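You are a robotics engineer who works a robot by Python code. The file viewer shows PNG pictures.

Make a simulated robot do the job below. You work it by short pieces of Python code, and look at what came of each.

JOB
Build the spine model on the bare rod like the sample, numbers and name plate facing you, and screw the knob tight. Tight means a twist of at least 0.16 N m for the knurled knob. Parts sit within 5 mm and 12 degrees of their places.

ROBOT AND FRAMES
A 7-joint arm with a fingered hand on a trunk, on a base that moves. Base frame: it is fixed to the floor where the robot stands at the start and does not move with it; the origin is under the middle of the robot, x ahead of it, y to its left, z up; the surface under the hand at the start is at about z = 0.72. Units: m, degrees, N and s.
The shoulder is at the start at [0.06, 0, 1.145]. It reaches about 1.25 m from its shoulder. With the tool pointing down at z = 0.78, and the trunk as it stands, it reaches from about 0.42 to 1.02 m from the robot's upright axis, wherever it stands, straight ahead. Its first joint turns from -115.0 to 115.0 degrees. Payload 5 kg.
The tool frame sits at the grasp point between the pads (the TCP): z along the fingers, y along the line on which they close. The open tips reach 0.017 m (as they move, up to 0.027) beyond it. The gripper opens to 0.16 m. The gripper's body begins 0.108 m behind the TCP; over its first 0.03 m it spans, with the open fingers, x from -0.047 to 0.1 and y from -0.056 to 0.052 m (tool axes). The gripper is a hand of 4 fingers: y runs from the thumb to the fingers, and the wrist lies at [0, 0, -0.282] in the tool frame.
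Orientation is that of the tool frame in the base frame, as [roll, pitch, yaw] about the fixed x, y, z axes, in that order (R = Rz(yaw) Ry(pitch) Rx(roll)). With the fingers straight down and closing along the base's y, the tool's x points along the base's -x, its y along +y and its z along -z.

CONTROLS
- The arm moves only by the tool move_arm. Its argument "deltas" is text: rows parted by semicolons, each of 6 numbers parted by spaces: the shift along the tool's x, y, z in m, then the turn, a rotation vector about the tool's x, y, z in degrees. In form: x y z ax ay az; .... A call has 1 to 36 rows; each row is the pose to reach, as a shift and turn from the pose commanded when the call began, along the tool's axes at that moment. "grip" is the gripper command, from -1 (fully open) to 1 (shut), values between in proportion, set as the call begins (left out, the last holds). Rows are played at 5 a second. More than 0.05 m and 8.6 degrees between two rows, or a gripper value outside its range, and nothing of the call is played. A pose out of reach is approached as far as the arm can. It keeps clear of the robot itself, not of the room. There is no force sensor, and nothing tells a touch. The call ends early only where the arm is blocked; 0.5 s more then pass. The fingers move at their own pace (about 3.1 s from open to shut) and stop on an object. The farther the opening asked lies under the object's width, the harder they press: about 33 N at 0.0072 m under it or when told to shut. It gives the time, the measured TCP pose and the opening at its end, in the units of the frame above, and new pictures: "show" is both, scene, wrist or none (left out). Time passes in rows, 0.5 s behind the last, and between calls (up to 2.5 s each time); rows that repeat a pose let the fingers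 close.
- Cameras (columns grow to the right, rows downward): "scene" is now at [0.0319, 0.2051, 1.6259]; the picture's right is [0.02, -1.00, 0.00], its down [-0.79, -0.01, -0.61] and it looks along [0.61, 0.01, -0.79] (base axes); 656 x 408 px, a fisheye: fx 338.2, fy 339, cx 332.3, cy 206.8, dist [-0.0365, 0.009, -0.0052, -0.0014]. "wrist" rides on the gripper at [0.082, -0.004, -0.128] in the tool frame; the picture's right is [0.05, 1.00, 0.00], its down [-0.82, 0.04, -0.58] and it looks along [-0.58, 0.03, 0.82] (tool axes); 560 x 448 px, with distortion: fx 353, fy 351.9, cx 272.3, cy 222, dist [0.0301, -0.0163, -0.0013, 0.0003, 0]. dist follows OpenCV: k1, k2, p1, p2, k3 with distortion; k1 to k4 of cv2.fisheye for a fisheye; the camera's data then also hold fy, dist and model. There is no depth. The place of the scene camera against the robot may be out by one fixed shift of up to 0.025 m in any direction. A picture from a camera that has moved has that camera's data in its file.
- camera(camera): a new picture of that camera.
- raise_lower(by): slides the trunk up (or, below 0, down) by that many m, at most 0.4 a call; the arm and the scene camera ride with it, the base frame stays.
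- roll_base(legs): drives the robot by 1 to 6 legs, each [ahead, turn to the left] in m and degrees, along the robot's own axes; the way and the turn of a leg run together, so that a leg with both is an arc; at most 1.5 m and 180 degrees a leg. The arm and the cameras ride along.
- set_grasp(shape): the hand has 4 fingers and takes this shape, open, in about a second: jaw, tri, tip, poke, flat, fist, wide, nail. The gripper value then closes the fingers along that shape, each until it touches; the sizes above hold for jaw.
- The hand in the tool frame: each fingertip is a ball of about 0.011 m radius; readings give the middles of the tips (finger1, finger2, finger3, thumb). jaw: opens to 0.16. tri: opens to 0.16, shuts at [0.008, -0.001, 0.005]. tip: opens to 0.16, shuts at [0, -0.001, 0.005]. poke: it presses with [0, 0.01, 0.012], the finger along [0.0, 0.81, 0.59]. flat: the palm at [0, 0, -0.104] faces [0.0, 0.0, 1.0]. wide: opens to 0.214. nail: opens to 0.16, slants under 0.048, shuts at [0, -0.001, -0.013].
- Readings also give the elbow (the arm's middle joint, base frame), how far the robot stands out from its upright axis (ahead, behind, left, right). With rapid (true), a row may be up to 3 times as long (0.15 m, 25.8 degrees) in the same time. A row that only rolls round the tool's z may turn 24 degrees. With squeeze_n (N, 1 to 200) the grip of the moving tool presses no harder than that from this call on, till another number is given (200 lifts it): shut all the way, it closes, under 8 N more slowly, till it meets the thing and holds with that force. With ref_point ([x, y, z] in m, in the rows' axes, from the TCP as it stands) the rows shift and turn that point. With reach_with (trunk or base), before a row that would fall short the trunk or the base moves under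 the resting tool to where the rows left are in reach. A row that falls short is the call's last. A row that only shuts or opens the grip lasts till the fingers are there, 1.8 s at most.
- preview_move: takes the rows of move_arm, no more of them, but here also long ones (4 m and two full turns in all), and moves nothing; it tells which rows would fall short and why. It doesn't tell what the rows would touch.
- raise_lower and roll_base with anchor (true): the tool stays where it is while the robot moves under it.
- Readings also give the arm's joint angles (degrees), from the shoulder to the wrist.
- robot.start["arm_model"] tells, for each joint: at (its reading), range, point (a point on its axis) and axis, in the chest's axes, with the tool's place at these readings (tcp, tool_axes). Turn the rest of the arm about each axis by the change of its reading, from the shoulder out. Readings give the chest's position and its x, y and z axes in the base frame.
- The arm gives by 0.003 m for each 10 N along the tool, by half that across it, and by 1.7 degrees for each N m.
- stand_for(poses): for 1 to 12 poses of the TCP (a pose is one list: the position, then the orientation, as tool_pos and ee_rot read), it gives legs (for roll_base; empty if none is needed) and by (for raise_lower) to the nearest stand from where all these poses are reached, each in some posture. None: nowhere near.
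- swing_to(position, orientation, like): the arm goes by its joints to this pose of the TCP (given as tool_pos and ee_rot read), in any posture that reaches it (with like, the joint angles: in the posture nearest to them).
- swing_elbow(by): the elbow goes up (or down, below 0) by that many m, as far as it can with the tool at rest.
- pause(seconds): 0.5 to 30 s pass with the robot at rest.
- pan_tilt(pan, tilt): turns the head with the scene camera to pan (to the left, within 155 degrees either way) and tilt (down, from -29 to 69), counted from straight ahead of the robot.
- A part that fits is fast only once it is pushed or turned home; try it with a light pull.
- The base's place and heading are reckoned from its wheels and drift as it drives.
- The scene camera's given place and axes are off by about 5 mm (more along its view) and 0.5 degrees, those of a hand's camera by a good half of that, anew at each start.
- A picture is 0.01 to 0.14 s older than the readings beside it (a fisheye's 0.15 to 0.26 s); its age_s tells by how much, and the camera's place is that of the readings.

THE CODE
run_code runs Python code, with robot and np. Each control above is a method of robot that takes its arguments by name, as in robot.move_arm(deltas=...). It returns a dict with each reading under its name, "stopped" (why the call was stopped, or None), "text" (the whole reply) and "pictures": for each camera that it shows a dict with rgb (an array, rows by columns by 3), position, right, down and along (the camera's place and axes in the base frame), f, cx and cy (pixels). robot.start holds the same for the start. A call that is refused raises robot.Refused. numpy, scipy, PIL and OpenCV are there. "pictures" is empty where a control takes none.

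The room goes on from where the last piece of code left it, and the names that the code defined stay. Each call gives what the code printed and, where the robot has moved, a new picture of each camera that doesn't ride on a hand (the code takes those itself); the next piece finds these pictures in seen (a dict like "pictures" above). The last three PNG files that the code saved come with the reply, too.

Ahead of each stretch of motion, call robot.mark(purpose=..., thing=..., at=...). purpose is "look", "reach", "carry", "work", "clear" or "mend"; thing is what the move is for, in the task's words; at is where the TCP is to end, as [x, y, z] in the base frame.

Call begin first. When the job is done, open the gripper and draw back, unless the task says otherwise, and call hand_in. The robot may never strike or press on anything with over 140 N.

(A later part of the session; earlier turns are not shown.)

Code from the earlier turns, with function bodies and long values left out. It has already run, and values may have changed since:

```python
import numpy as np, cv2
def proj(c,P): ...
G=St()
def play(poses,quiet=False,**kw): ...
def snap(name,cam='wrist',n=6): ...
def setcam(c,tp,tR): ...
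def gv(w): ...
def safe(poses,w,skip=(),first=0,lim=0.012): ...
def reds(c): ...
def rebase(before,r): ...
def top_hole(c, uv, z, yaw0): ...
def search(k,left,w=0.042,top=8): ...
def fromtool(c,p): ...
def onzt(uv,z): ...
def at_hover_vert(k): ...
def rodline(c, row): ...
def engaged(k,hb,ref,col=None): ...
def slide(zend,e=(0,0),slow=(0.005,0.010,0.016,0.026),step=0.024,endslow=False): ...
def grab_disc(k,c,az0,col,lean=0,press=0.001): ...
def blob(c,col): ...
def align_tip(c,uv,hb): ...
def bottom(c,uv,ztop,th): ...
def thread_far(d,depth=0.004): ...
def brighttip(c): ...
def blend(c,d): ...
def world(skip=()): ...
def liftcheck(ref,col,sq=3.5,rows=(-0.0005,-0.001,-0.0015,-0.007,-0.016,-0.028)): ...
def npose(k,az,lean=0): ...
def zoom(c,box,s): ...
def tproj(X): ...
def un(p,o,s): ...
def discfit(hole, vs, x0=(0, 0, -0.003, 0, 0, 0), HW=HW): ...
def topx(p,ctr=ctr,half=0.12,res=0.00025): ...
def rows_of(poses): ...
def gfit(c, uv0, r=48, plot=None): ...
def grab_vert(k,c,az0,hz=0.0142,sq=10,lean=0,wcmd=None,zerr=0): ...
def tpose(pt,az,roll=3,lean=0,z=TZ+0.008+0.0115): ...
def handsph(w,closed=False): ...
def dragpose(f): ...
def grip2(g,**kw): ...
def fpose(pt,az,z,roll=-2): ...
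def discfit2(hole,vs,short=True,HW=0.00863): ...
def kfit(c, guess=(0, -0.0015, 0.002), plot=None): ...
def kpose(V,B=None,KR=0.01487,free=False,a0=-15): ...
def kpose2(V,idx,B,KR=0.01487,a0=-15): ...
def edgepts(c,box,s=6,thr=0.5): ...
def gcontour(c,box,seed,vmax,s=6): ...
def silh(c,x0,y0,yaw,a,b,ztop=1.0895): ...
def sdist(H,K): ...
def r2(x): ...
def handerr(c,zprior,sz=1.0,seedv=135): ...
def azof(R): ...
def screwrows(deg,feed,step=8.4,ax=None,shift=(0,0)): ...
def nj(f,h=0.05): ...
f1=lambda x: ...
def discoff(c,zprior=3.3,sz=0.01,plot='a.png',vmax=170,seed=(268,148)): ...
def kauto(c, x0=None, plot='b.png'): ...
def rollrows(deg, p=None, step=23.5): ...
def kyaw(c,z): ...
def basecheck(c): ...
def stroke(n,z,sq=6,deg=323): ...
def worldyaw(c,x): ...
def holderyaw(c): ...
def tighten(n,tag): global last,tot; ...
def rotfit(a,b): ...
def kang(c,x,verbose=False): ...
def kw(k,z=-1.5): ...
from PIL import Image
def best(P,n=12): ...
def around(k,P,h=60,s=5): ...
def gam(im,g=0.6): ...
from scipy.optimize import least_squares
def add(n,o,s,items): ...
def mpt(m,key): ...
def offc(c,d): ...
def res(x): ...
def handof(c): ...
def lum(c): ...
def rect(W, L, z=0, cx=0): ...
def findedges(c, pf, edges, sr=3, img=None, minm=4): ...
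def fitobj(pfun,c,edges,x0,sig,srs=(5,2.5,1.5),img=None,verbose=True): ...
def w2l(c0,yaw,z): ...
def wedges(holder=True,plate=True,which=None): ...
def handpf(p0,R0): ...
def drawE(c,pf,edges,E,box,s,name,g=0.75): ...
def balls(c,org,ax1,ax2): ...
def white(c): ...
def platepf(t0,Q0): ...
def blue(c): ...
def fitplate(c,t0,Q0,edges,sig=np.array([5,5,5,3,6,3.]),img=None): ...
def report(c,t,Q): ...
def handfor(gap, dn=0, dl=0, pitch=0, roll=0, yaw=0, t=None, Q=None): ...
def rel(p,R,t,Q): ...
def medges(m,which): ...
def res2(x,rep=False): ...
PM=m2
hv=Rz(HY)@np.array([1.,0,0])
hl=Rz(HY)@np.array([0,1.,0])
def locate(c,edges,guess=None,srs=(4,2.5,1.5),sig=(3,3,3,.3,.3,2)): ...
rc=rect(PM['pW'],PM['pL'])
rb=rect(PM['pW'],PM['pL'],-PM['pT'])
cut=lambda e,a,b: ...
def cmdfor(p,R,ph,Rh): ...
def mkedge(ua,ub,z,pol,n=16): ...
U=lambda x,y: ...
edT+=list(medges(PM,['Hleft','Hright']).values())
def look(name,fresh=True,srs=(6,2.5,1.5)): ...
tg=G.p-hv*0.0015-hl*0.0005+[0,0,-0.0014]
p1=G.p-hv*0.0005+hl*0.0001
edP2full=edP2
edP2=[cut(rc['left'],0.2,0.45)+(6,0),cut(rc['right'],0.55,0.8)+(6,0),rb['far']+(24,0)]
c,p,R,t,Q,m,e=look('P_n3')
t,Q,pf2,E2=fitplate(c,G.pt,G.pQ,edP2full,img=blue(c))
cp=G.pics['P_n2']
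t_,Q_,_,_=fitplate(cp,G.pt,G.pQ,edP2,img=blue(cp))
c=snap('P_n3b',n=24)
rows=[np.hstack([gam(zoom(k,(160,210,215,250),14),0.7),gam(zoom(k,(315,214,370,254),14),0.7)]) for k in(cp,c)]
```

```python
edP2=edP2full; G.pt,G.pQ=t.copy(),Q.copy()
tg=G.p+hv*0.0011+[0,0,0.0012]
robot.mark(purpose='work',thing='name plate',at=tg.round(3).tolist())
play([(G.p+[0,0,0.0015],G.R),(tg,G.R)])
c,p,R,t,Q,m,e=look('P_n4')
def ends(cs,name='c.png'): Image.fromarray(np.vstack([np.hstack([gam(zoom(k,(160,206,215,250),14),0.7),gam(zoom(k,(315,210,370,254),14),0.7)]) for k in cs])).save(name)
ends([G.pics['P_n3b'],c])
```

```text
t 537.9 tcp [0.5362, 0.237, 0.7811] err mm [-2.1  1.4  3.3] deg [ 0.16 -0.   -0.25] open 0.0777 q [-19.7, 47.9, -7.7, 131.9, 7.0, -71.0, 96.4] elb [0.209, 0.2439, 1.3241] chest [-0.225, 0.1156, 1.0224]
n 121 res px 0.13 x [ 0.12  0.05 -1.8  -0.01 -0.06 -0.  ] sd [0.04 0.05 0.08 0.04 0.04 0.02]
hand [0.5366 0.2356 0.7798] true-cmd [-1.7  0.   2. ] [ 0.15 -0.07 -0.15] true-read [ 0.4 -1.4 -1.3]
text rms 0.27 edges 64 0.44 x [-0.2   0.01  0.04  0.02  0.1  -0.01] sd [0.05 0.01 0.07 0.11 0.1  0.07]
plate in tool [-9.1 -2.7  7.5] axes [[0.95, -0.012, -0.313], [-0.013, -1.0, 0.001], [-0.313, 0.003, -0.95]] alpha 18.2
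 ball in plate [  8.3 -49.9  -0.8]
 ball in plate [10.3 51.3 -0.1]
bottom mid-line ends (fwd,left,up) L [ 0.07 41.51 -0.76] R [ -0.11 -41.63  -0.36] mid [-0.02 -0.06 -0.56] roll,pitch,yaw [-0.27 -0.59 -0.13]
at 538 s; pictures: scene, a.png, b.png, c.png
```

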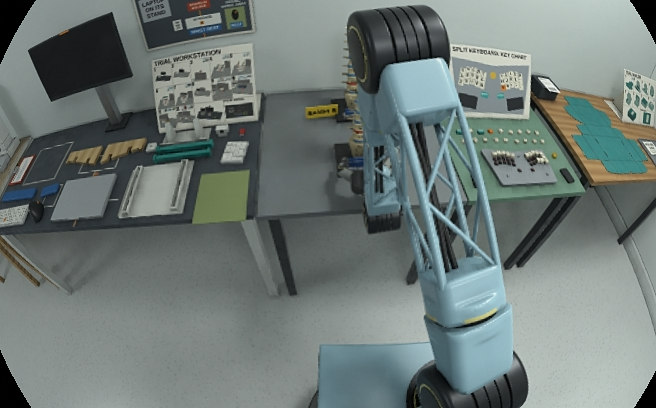

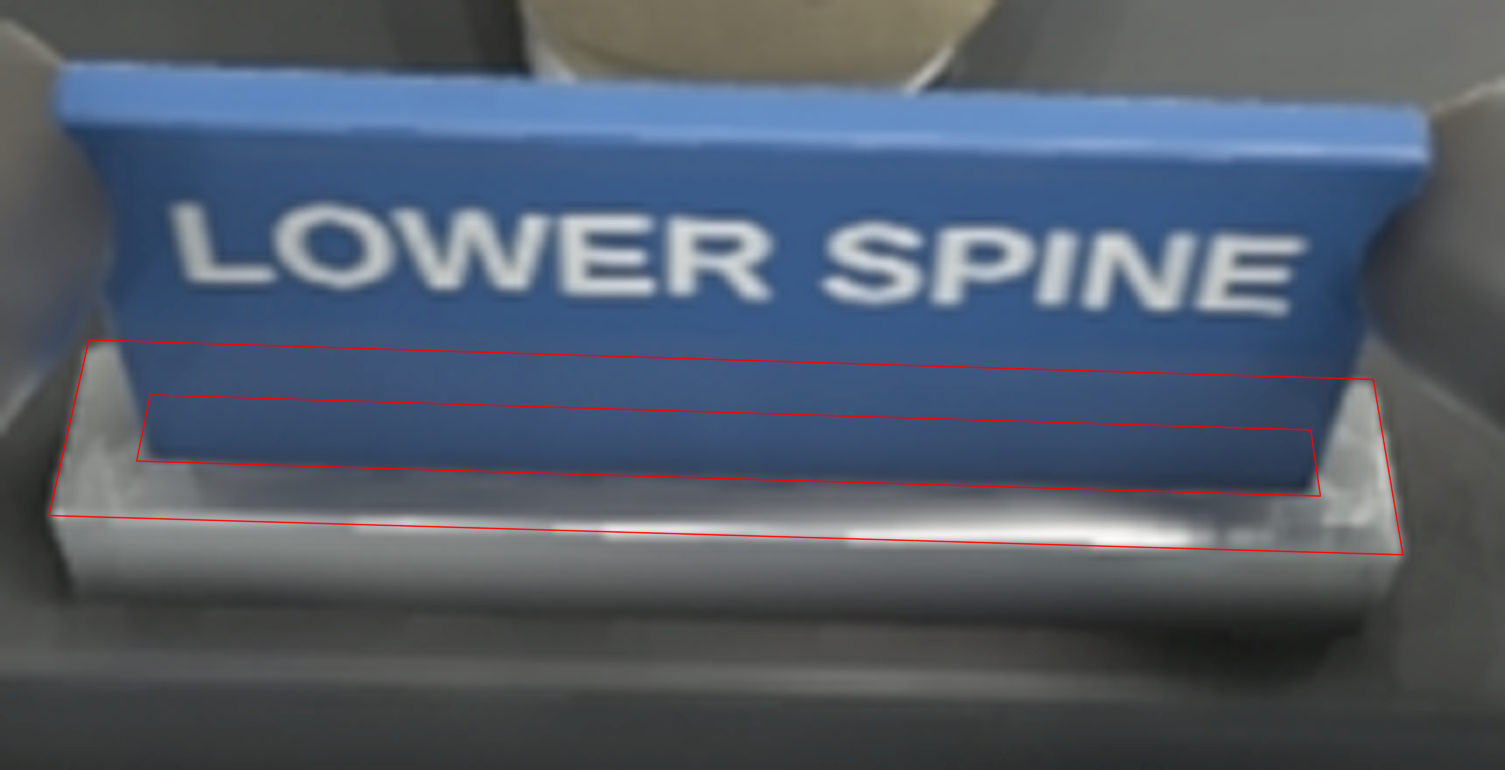

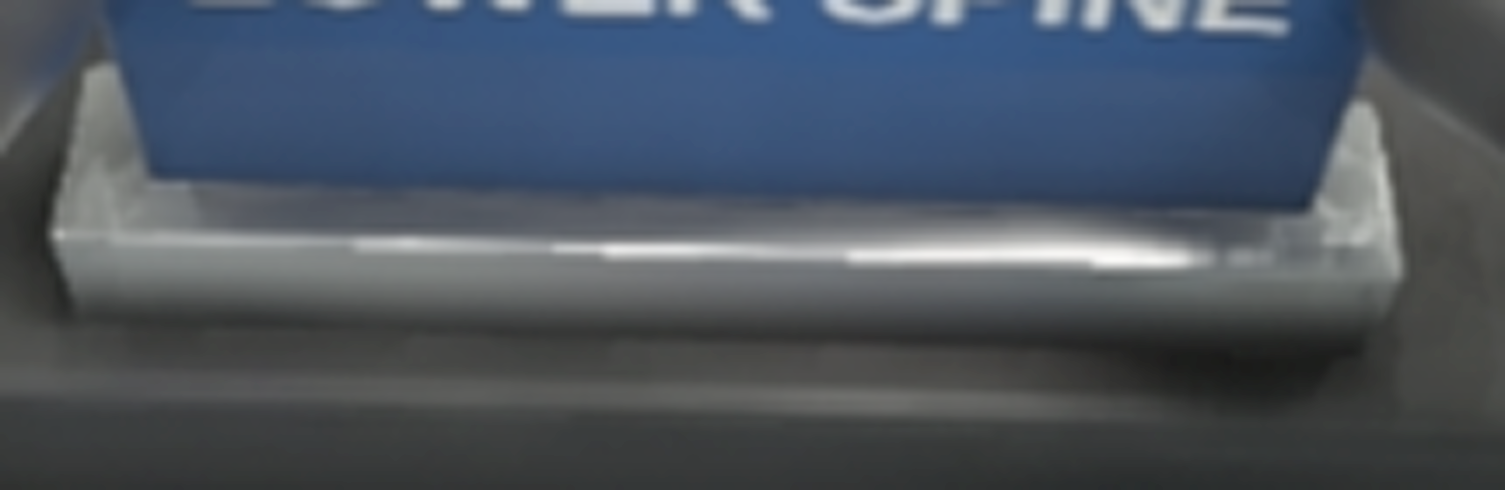

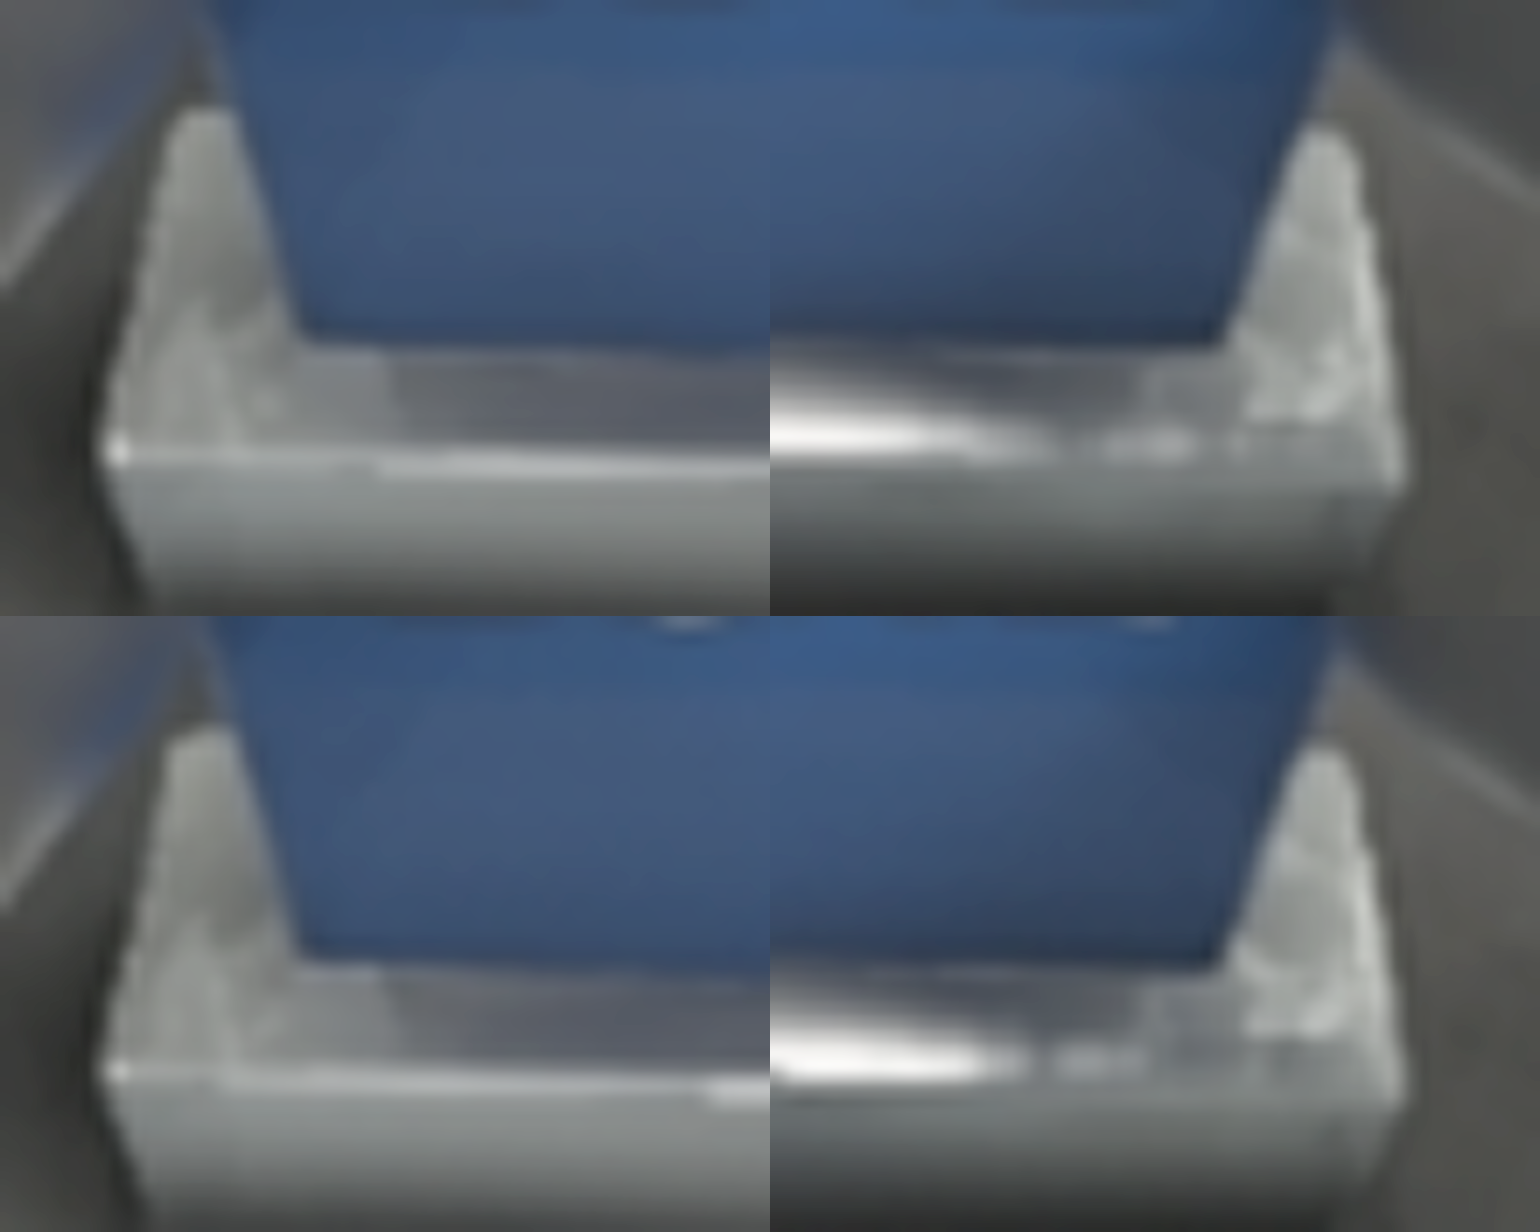

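```python
tg=G.p+hv*0.0002+[0,0,0.003]
robot.mark(purpose='work',thing='name plate',at=tg.round(3).tolist())
play([(tg,G.R)])
c,p,R,t,Q,m,e=look('P_n5'); ends([G.pics['P_n2'],c])
```

```text
t 538.6 tcp [0.538, 0.238, 0.7818] err mm [-0.5  2.4  1. ] deg [ 0.14  0.2  -0.15] open 0.0777 q [-19.7, 47.6, -7.7, 131.9, 6.9, -70.6, 96.3] elb [0.2102, 0.2437, 1.3276] chest [-0.2246, 0.1153, 1.0209]
n 123 res px 0.15 x [-0.83 -0.55 -1.27 -0.05 -0.09 -0.09] sd [0.04 0.05 0.08 0.05 0.04 0.02]
hand [0.5375 0.236  0.781 ] true-cmd [-1.   0.4  0.2] [ 0.09  0.11 -0.15] true-read [-0.5 -2.  -0.8]
text rms 0.27 edges 64 0.42 x [-0.66 -0.03  0.2   0.05  0.26  0.15] sd [0.05 0.01 0.07 0.11 0.1  0.07]
plate in tool [-9.5 -2.8  7.6] axes [[0.949, -0.01, -0.315], [-0.01, -1.0, 0.0], [-0.315, 0.003, -0.949]] alpha 18.4
 ball in plate [  8.9 -49.9  -0.9]
 ball in plate [10.6 51.3 -0.1]
bottom mid-line ends (fwd,left,up) L [ 0.94 41.9   0.06] R [  0.74 -41.24   0.28] mid [0.84 0.33 0.17] roll,pitch,yaw [-0.15 -0.57 -0.14]
at 539 s; pictures: scene, a.png, b.png, c.png
```

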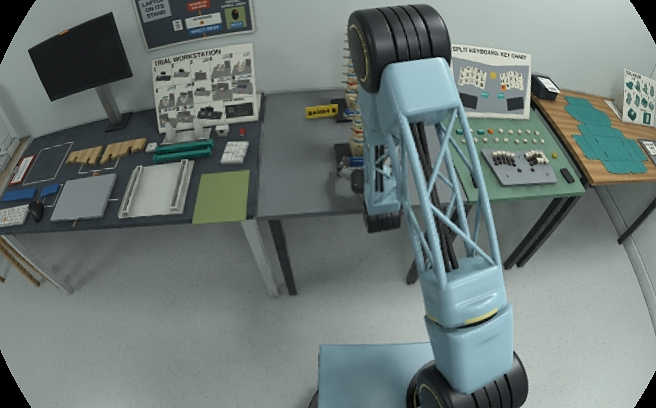

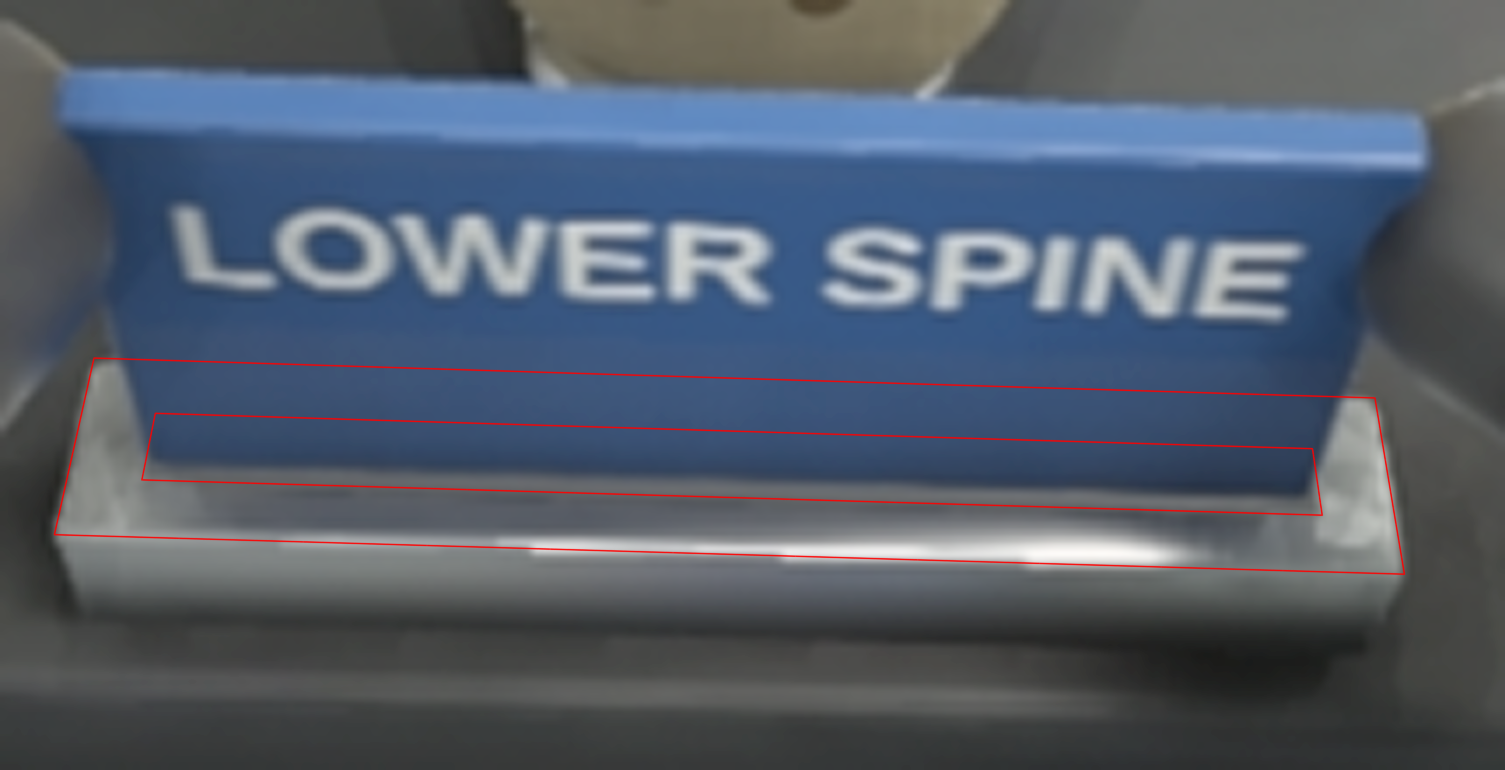

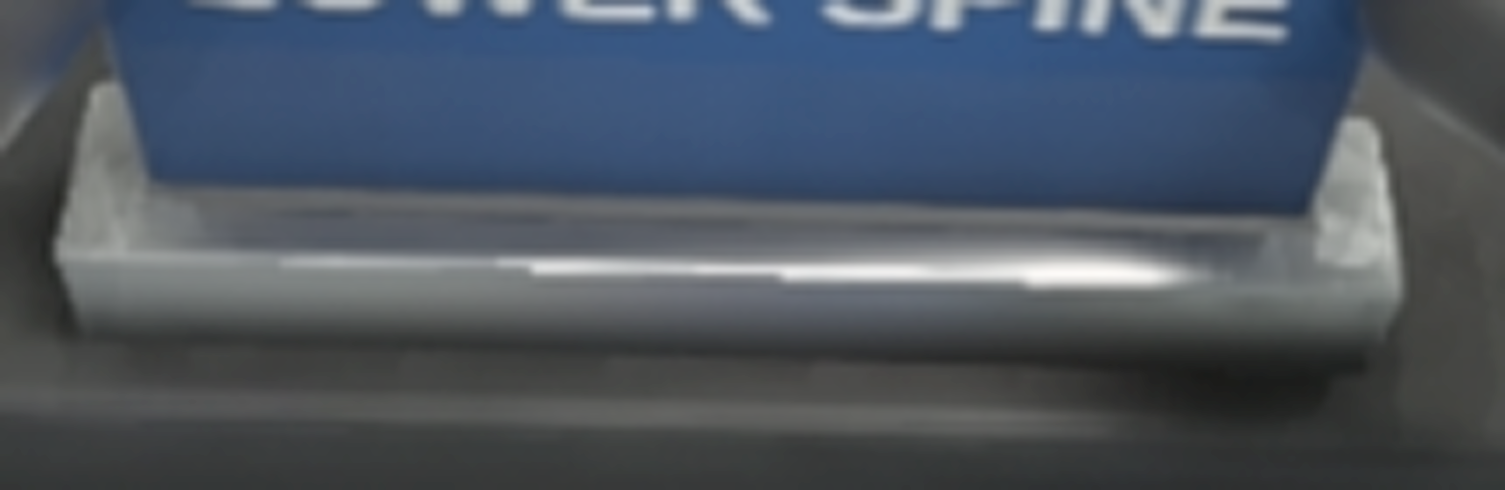

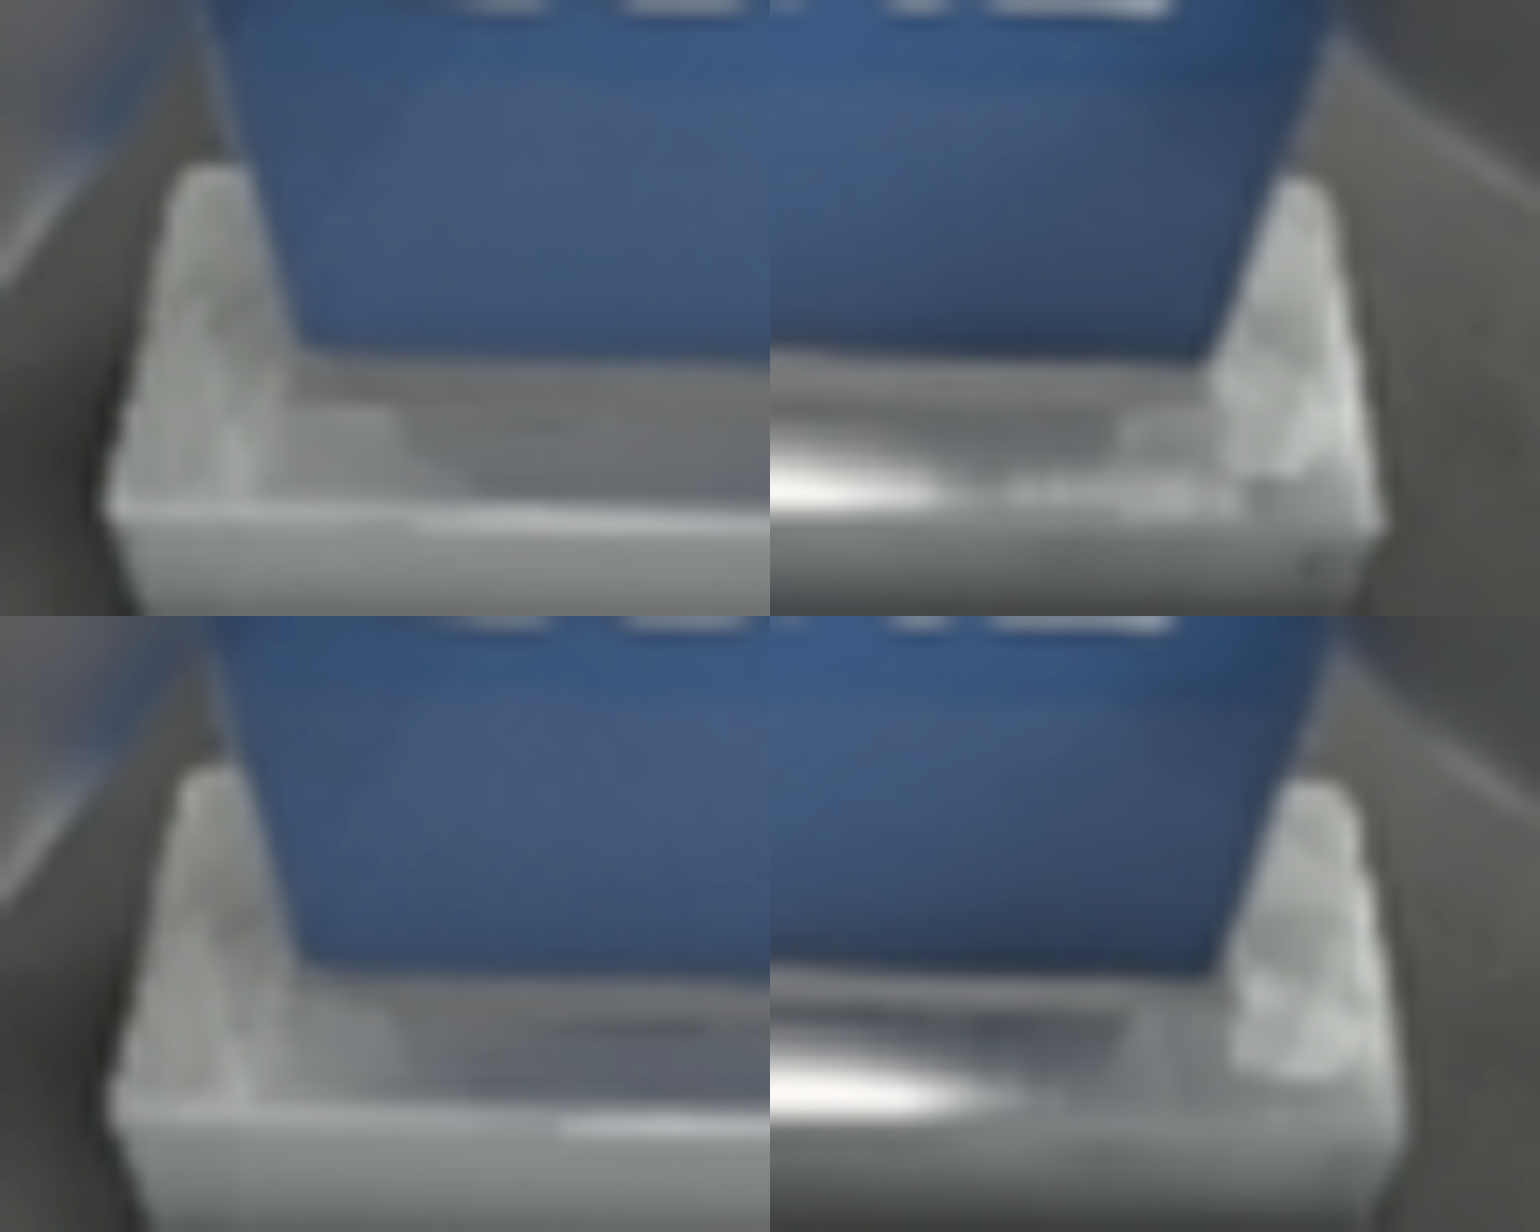

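```python
G.pt,G.pQ=t.copy(),Q.copy()
p1=G.p-hl*0.0004
robot.mark(purpose='work',thing='name plate',at=(p1+[0,0,-0.0045]).round(3).tolist())
play([(p1+[0,0,-0.0015],G.R),(p1+[0,0,-0.003],G.R),(p1+[0,0,-0.0045],G.R)])
c,p,R,t,Q,m,e=look('P_n6'); ends([G.pics['P_n3b'],c])
```

```text
t 539.3 tcp [0.5355, 0.2371, 0.7791] err mm [-3.   1.9  2.8] deg [ 0.18  0.2  -0.16] open 0.0777 q [-19.5, 48.1, -7.6, 131.7, 6.9, -70.9, 96.4] elb [0.2134, 0.2417, 1.3222] chest [-0.2246, 0.1153, 1.021]
n 118 res px 0.14 x [ 1.67 -0.24 -2.27 -0.09 -0.09 -0.08] sd [0.04 0.05 0.08 0.05 0.04 0.02]
hand [0.5375 0.2355 0.7773] true-cmd [-1.1  0.2  1. ] [ 0.08  0.11 -0.13] true-read [ 2.  -1.6 -1.8]
text rms 0.28 edges 56 0.91 x [ 0.03 -0.    0.06 -0.02  0.52 -0.  ] sd [0.05 0.01 0.07 0.11 0.22 0.08]
plate in tool [-9.5 -2.8  7.7] axes [[0.946, -0.01, -0.324], [-0.01, -1.0, 0.001], [-0.324, 0.002, -0.946]] alpha 18.9
 ball in plate [  8.9 -49.9  -0.9]
 ball in plate [10.6 51.3 -0.1]
bottom mid-line ends (fwd,left,up) L [ 1.1  41.31 -3.62] R [  0.88 -41.83  -3.37] mid [ 0.99 -0.26 -3.49] roll,pitch,yaw [-0.17 -1.09 -0.15]
at 539 s; pictures: scene, a.png, b.png, c.png
```

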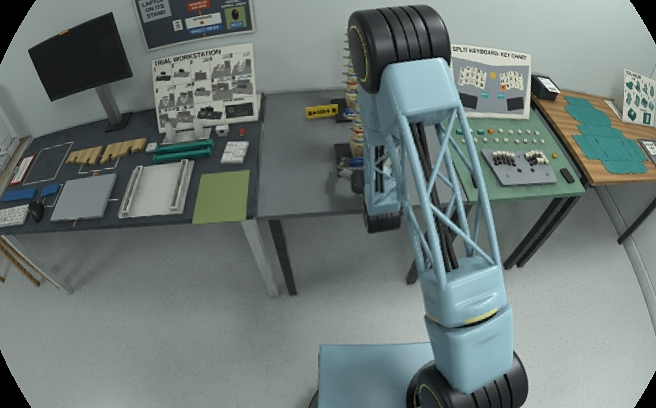

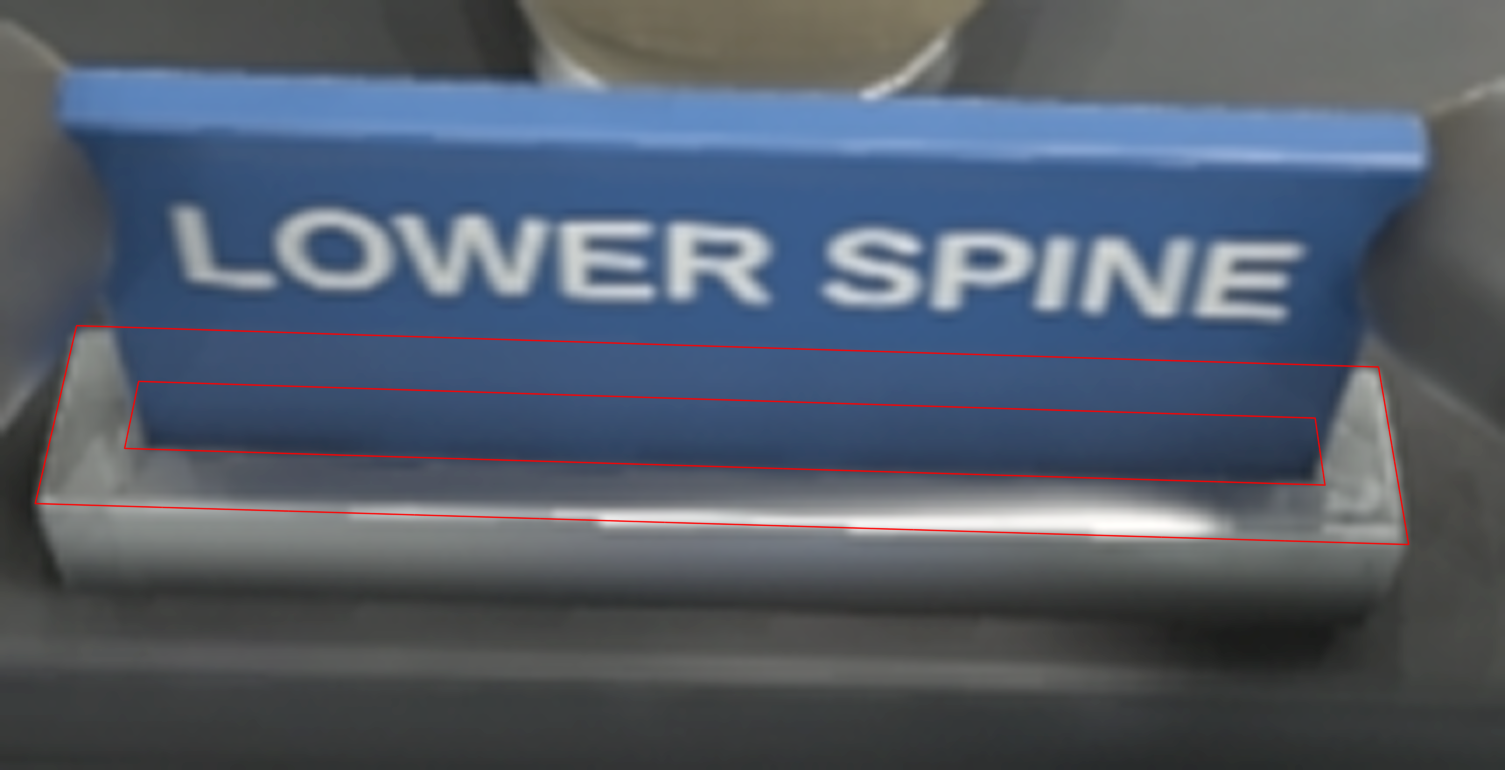

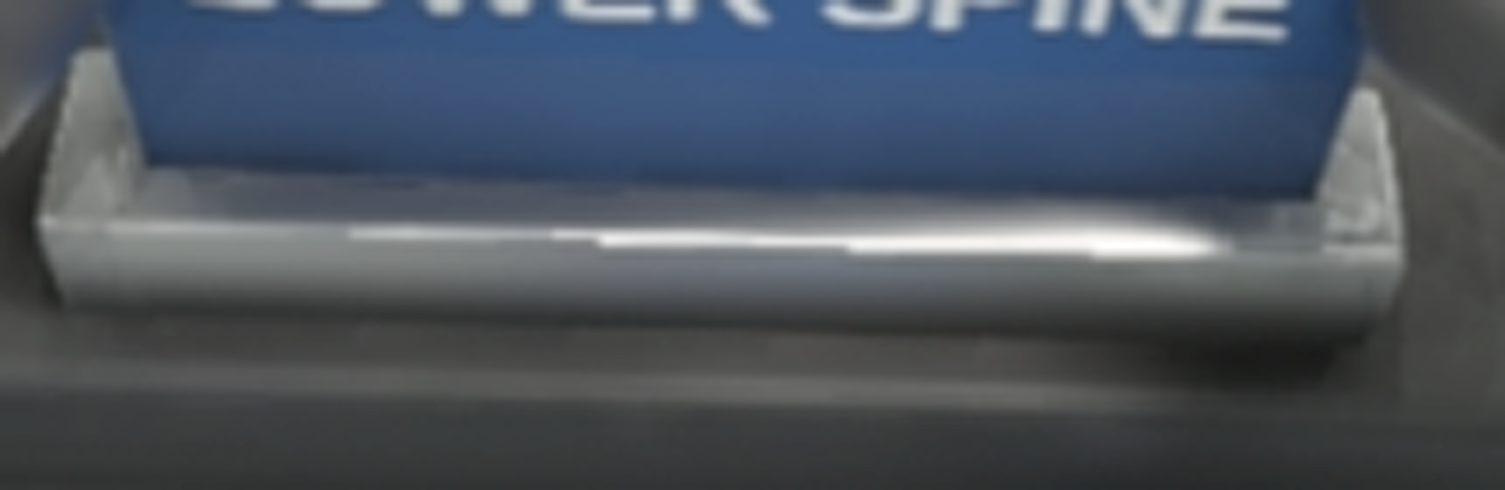

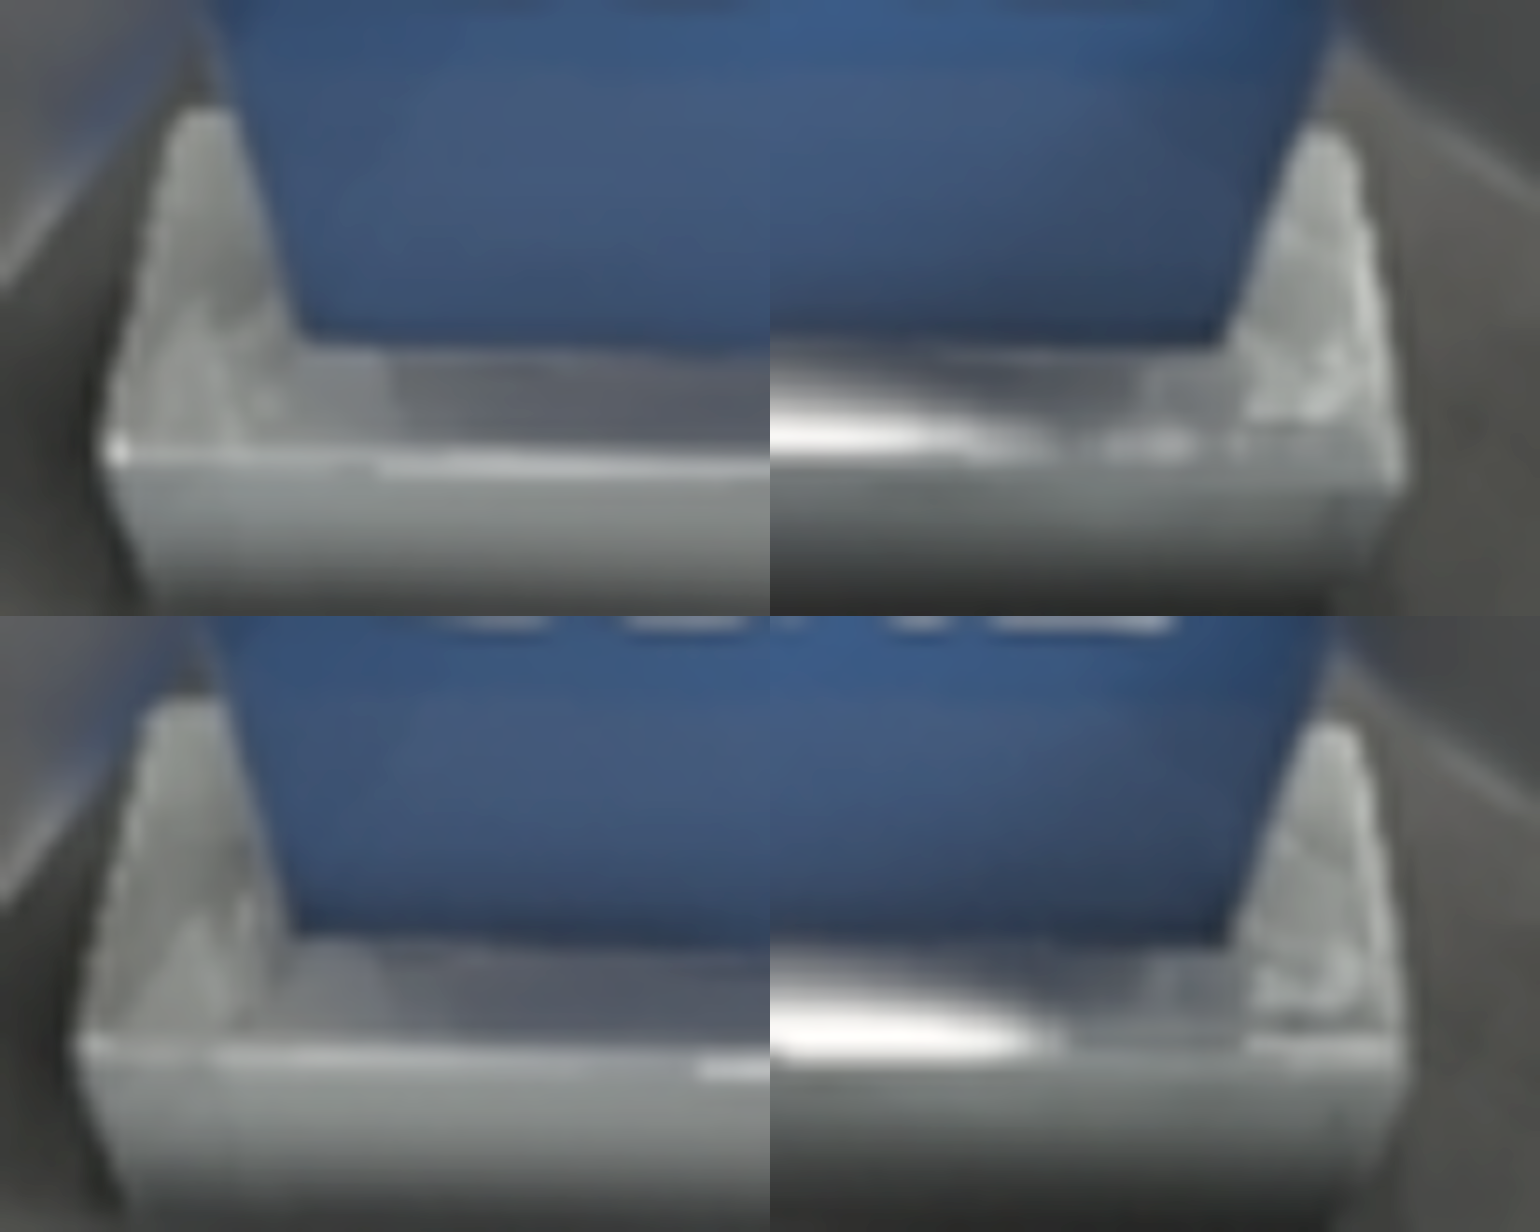

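```python
edP2=[cut(rc['left'],0.42,0.55)+(4,0),cut(rc['right'],0.45,0.58)+(4,0),rb['far']+(24,0)]
p1=G.p.copy()
robot.mark(purpose='work',thing='name plate',at=(p1+[0,0,-0.0105]).round(3).tolist())
play([(p1+[0,0,-d],G.R) for d in (0.002,0.005,0.0075,0.0093,0.0105)])
def look2(name):
    c=snap(name,n=10); p,R,pf,E=locate(c,edT[:4]+edT[5:9],sig=(3,3,3,.2,.2,.5),srs=(6,2.5,1.5))
    t,Q,pf2,E2=fitplate(c,G.pt,G.pQ,[rb['far']+(24,0)],sig=np.array([3,3,3,.5,.15,.5]),img=blue(c)); report(c,t,Q); m,e=rel(p,R,t,Q)
    drawE(c,pf,edT,E,np.array((100,70,420,448)),3,'c.png'); Image.fromarray(gam(zoom(c,(150,160,385,265),6),0.75)).save('b.png')
    return c,p,R,t,Q,m,e
c,p,R,t,Q,m,e=look2('P_n7'); print(G.last['fingertips'])
```

```text
t 540.7 tcp [0.5375, 0.2366, 0.7698] err mm [-1.   1.4  4. ] deg [ 0.15  0.1  -0.25] open 0.0777 q [-19.4, 49.4, -7.4, 131.3, 7.1, -71.9, 96.4] elb [0.2209, 0.2426, 1.3159] chest [-0.2248, 0.1153, 1.0211]
n 105 res px 0.2 x [-0.42  0.75 -2.16 -0.02 -0.13  0.03] sd [0.05 0.04 0.1  0.05 0.04 0.02]
hand [0.5374 0.236  0.7681] true-cmd [-1.1  0.7  2.3] [ 0.13 -0.04 -0.12] true-read [-0.1 -0.6 -1.7]
text rms 0.26 edges 24 0.34 x [ 0.34  0.02 -0.48 -0.05 -1.86 -0.1 ] sd [0.05 0.02 0.08 0.2  0.25 0.13]
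plate in tool [-9.2 -2.8  7.1] axes [[0.959, -0.012, -0.284], [-0.012, -1.0, 0.001], [-0.284, 0.002, -0.959]] alpha 16.5
 ball in plate [  8.4 -49.9  -0.9]
 ball in plate [10.3 51.3 -0.1]
bottom mid-line ends (fwd,left,up) L [ -0.02  41.77 -12.48] R [ -0.18 -41.37 -12.14] mid [ -0.1    0.2  -12.31] roll,pitch,yaw [-0.23  1.14 -0.12]
[[0.0306, 0.1025, 0.0023], [-0.0003, 0.047, 0.0056], [-0.0294, 0.095, 0.0038], [0.0001, -0.0542, 0.0044]]
at 541 s; pictures: scene, c.png, b.png
```

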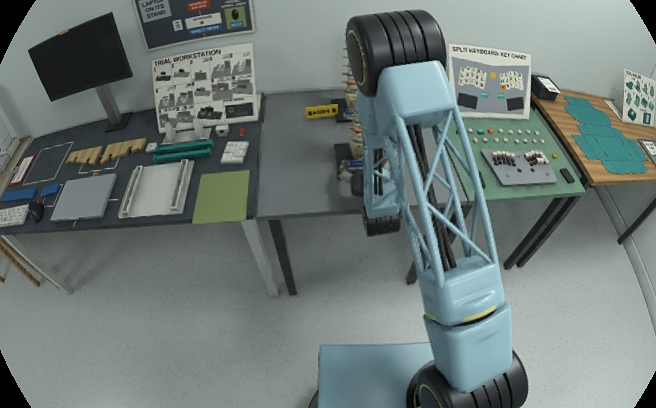

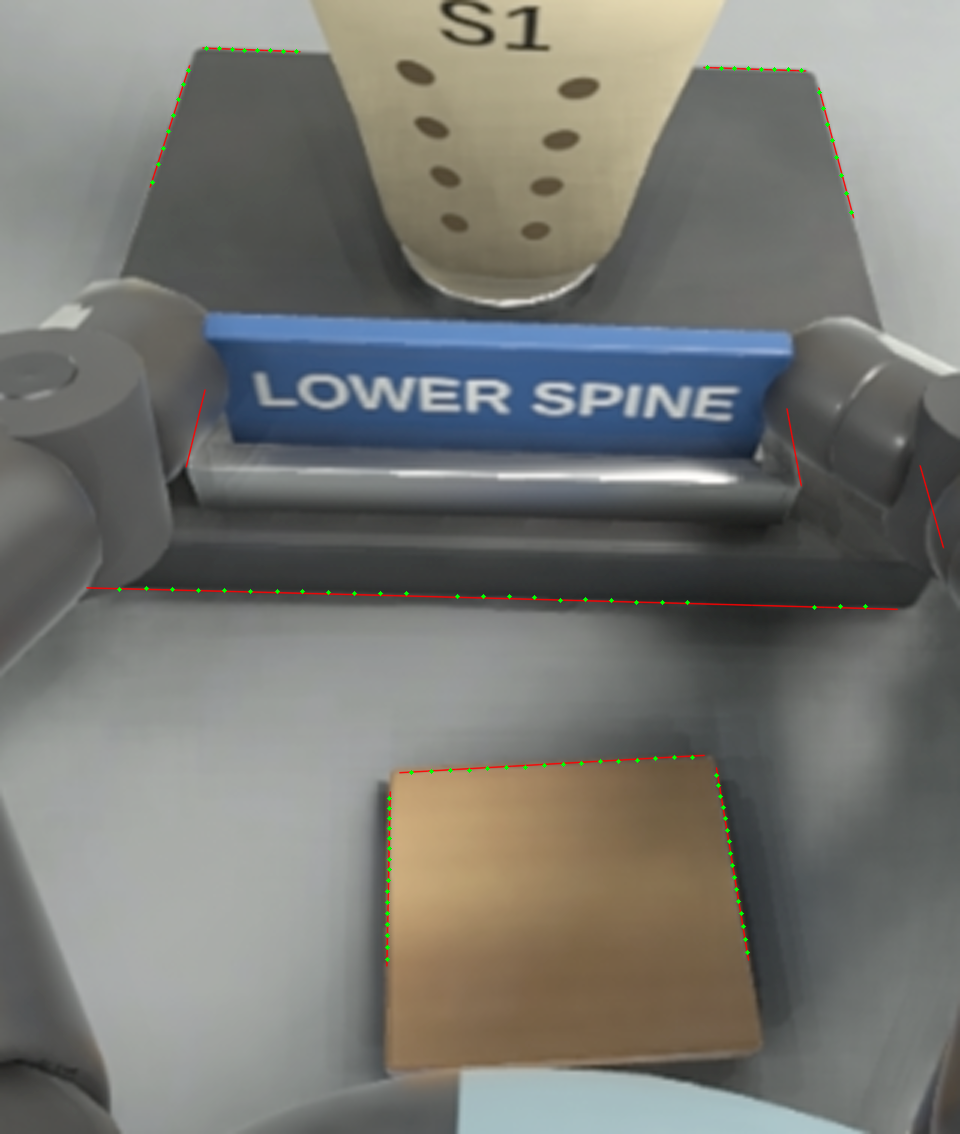

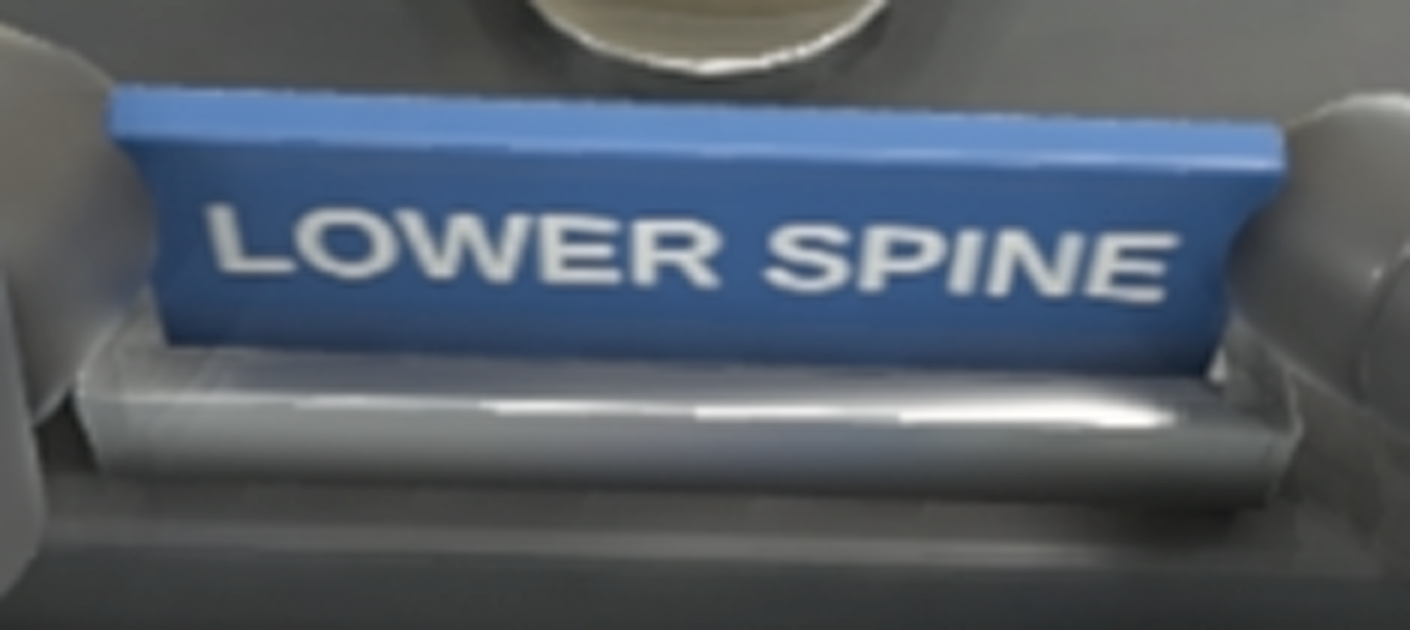

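```python
cs=G.pics['gM_h']
if 'ep' not in cs: setcam(cs,cs['tp'],cs['tR'])
pk={'Hn':(254,175),'Hf':(78,252),'Hl':(768,762),'Pn':(308,482),'Pf':(247,512),'Sn':(238,247),'Sf':(187,270)}
uv={k:un(v,(335,245),7) for k,v in pk.items()}
def fs(x):
    f=w2l(x[:2],x[2],x[3]); h=x[4]
    X={'Hn':[-PM['hW']/2,-PM['hL']/2,0],'Hf':[PM['hW']/2,-PM['hL']/2,0],'Hl':[-PM['hW']/2,PM['hL']/2,0],'Pn':[-.0025,-.0415,h],'Pf':[.0025,-.0415,h],'Sn':[-.003,-.042,0],'Sf':[.003,-.042,0]}
    return np.concatenate([proj(cs,f(np.array([X[k]])))[0]-uv[k] for k in uv])
s=least_squares(fs,[0.822,0.248,12,0.752,0.023]); print(s.x.round(4),s.fun.round(1))
print('mine stands out',round(PM['pW']+m[2]+0.0006,4))
```

```text
[ 0.817   0.2422 11.1579  0.7507  0.0232] [ 0.8 -0.5  0.6  1.5 -0.1 -0.2  0.5 -0.   0.2 -0.2  0.2 -1.  -2.2  0.5]
mine stands out 0.0232
at 541 s; pictures: none, as the robot has not moved
```

```python
p1=G.p.copy(); G.home=p1.copy()
robot.mark(purpose='work',thing='name plate',at=(p1+[0,0,-0.002]).round(3).tolist())
play([(p1+[0,0,-0.002],G.R)]); c,p,R,t,Q,m,e=look2('P_n8')
robot.mark(purpose='work',thing='name plate',at=(p1+[0,0,0.0042]).round(3).tolist())
play([(p1+[0,0,0.001],G.R),(p1+[0,0,0.0042],G.R)]); c,p,R,t,Q,m,e=look2('P_n9')
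```

```text
t 541.2 tcp [0.5374, 0.2367, 0.7695] err mm [-1.1  1.5  5.7] deg [ 0.16 -0.   -0.25] open 0.0777 q [-19.4, 49.5, -7.3, 131.2, 7.1, -72.1, 96.4] elb [0.2202, 0.2422, 1.3138] chest [-0.2249, 0.1152, 1.0211]
n 106 res px 0.19 x [-0.4   0.65 -2.09  0.   -0.12  0.02] sd [0.05 0.04 0.09 0.04 0.04 0.02]
hand [0.5373 0.2359 0.7679] true-cmd [-1.2  0.7  4.1] [ 0.16 -0.12 -0.13] true-read [-0.1 -0.8 -1.6]
text rms 0.26 edges 24 0.38 x [ 0.57  0.03 -0.53  0.03 -1.61 -0.08] sd [0.05 0.02 0.08 0.21 0.25 0.13]
plate in tool [-8.9 -2.8  7.1] axes [[0.957, -0.011, -0.288], [-0.011, -1.0, -0.0], [-0.288, 0.004, -0.957]] alpha 16.8
 ball in plate [  8.2 -49.8  -0.9]
 ball in plate [10.  51.3 -0.2]
bottom mid-line ends (fwd,left,up) L [ -0.01  41.79 -12.41] R [ -0.08 -41.35 -12.16] mid [ -0.04   0.22 -12.28] roll,pitch,yaw [-0.17  0.81 -0.05]
t 541.9 tcp [0.5365, 0.2377, 0.772] err mm [-2.   2.5  2. ] deg [ 0.17  0.3  -0.16] open 0.0777 q [-19.3, 48.9, -7.3, 131.4, 6.9, -71.5, 96.3] elb [0.2198, 0.2433, 1.3166] chest [-0.2248, 0.1153, 1.0209]
n 108 res px 0.18 x [ 0.42 -0.81 -1.42 -0.03 -0.23 -0.09] sd [0.05 0.05 0.1  0.04 0.04 0.02]
hand [0.5372 0.2355 0.7711] true-cmd [-1.3  0.2  1.1] [ 0.14  0.07 -0.14] true-read [ 0.7 -2.2 -0.9]
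text rms 0.25 edges 24 0.35 x [ 0.02 -0.01 -0.4  -0.01 -2.15  0.04] sd [0.05 0.02 0.08 0.2  0.25 0.13]
plate in tool [-9.5 -2.8  7.2] axes [[0.96, -0.009, -0.279], [-0.009, -1.0, 0.0], [-0.279, 0.002, -0.96]] alpha 16.2
 ball in plate [  8.8 -49.9  -0.9]
 ball in plate [10.5 51.3 -0.1]
bottom mid-line ends (fwd,left,up) L [-0.38 41.41 -9.76] R [ -0.58 -41.73  -9.66] mid [-0.48 -0.16 -9.71] roll,pitch,yaw [-0.07  1.54 -0.14]
at 542 s; pictures: scene, c.png, b.png
```

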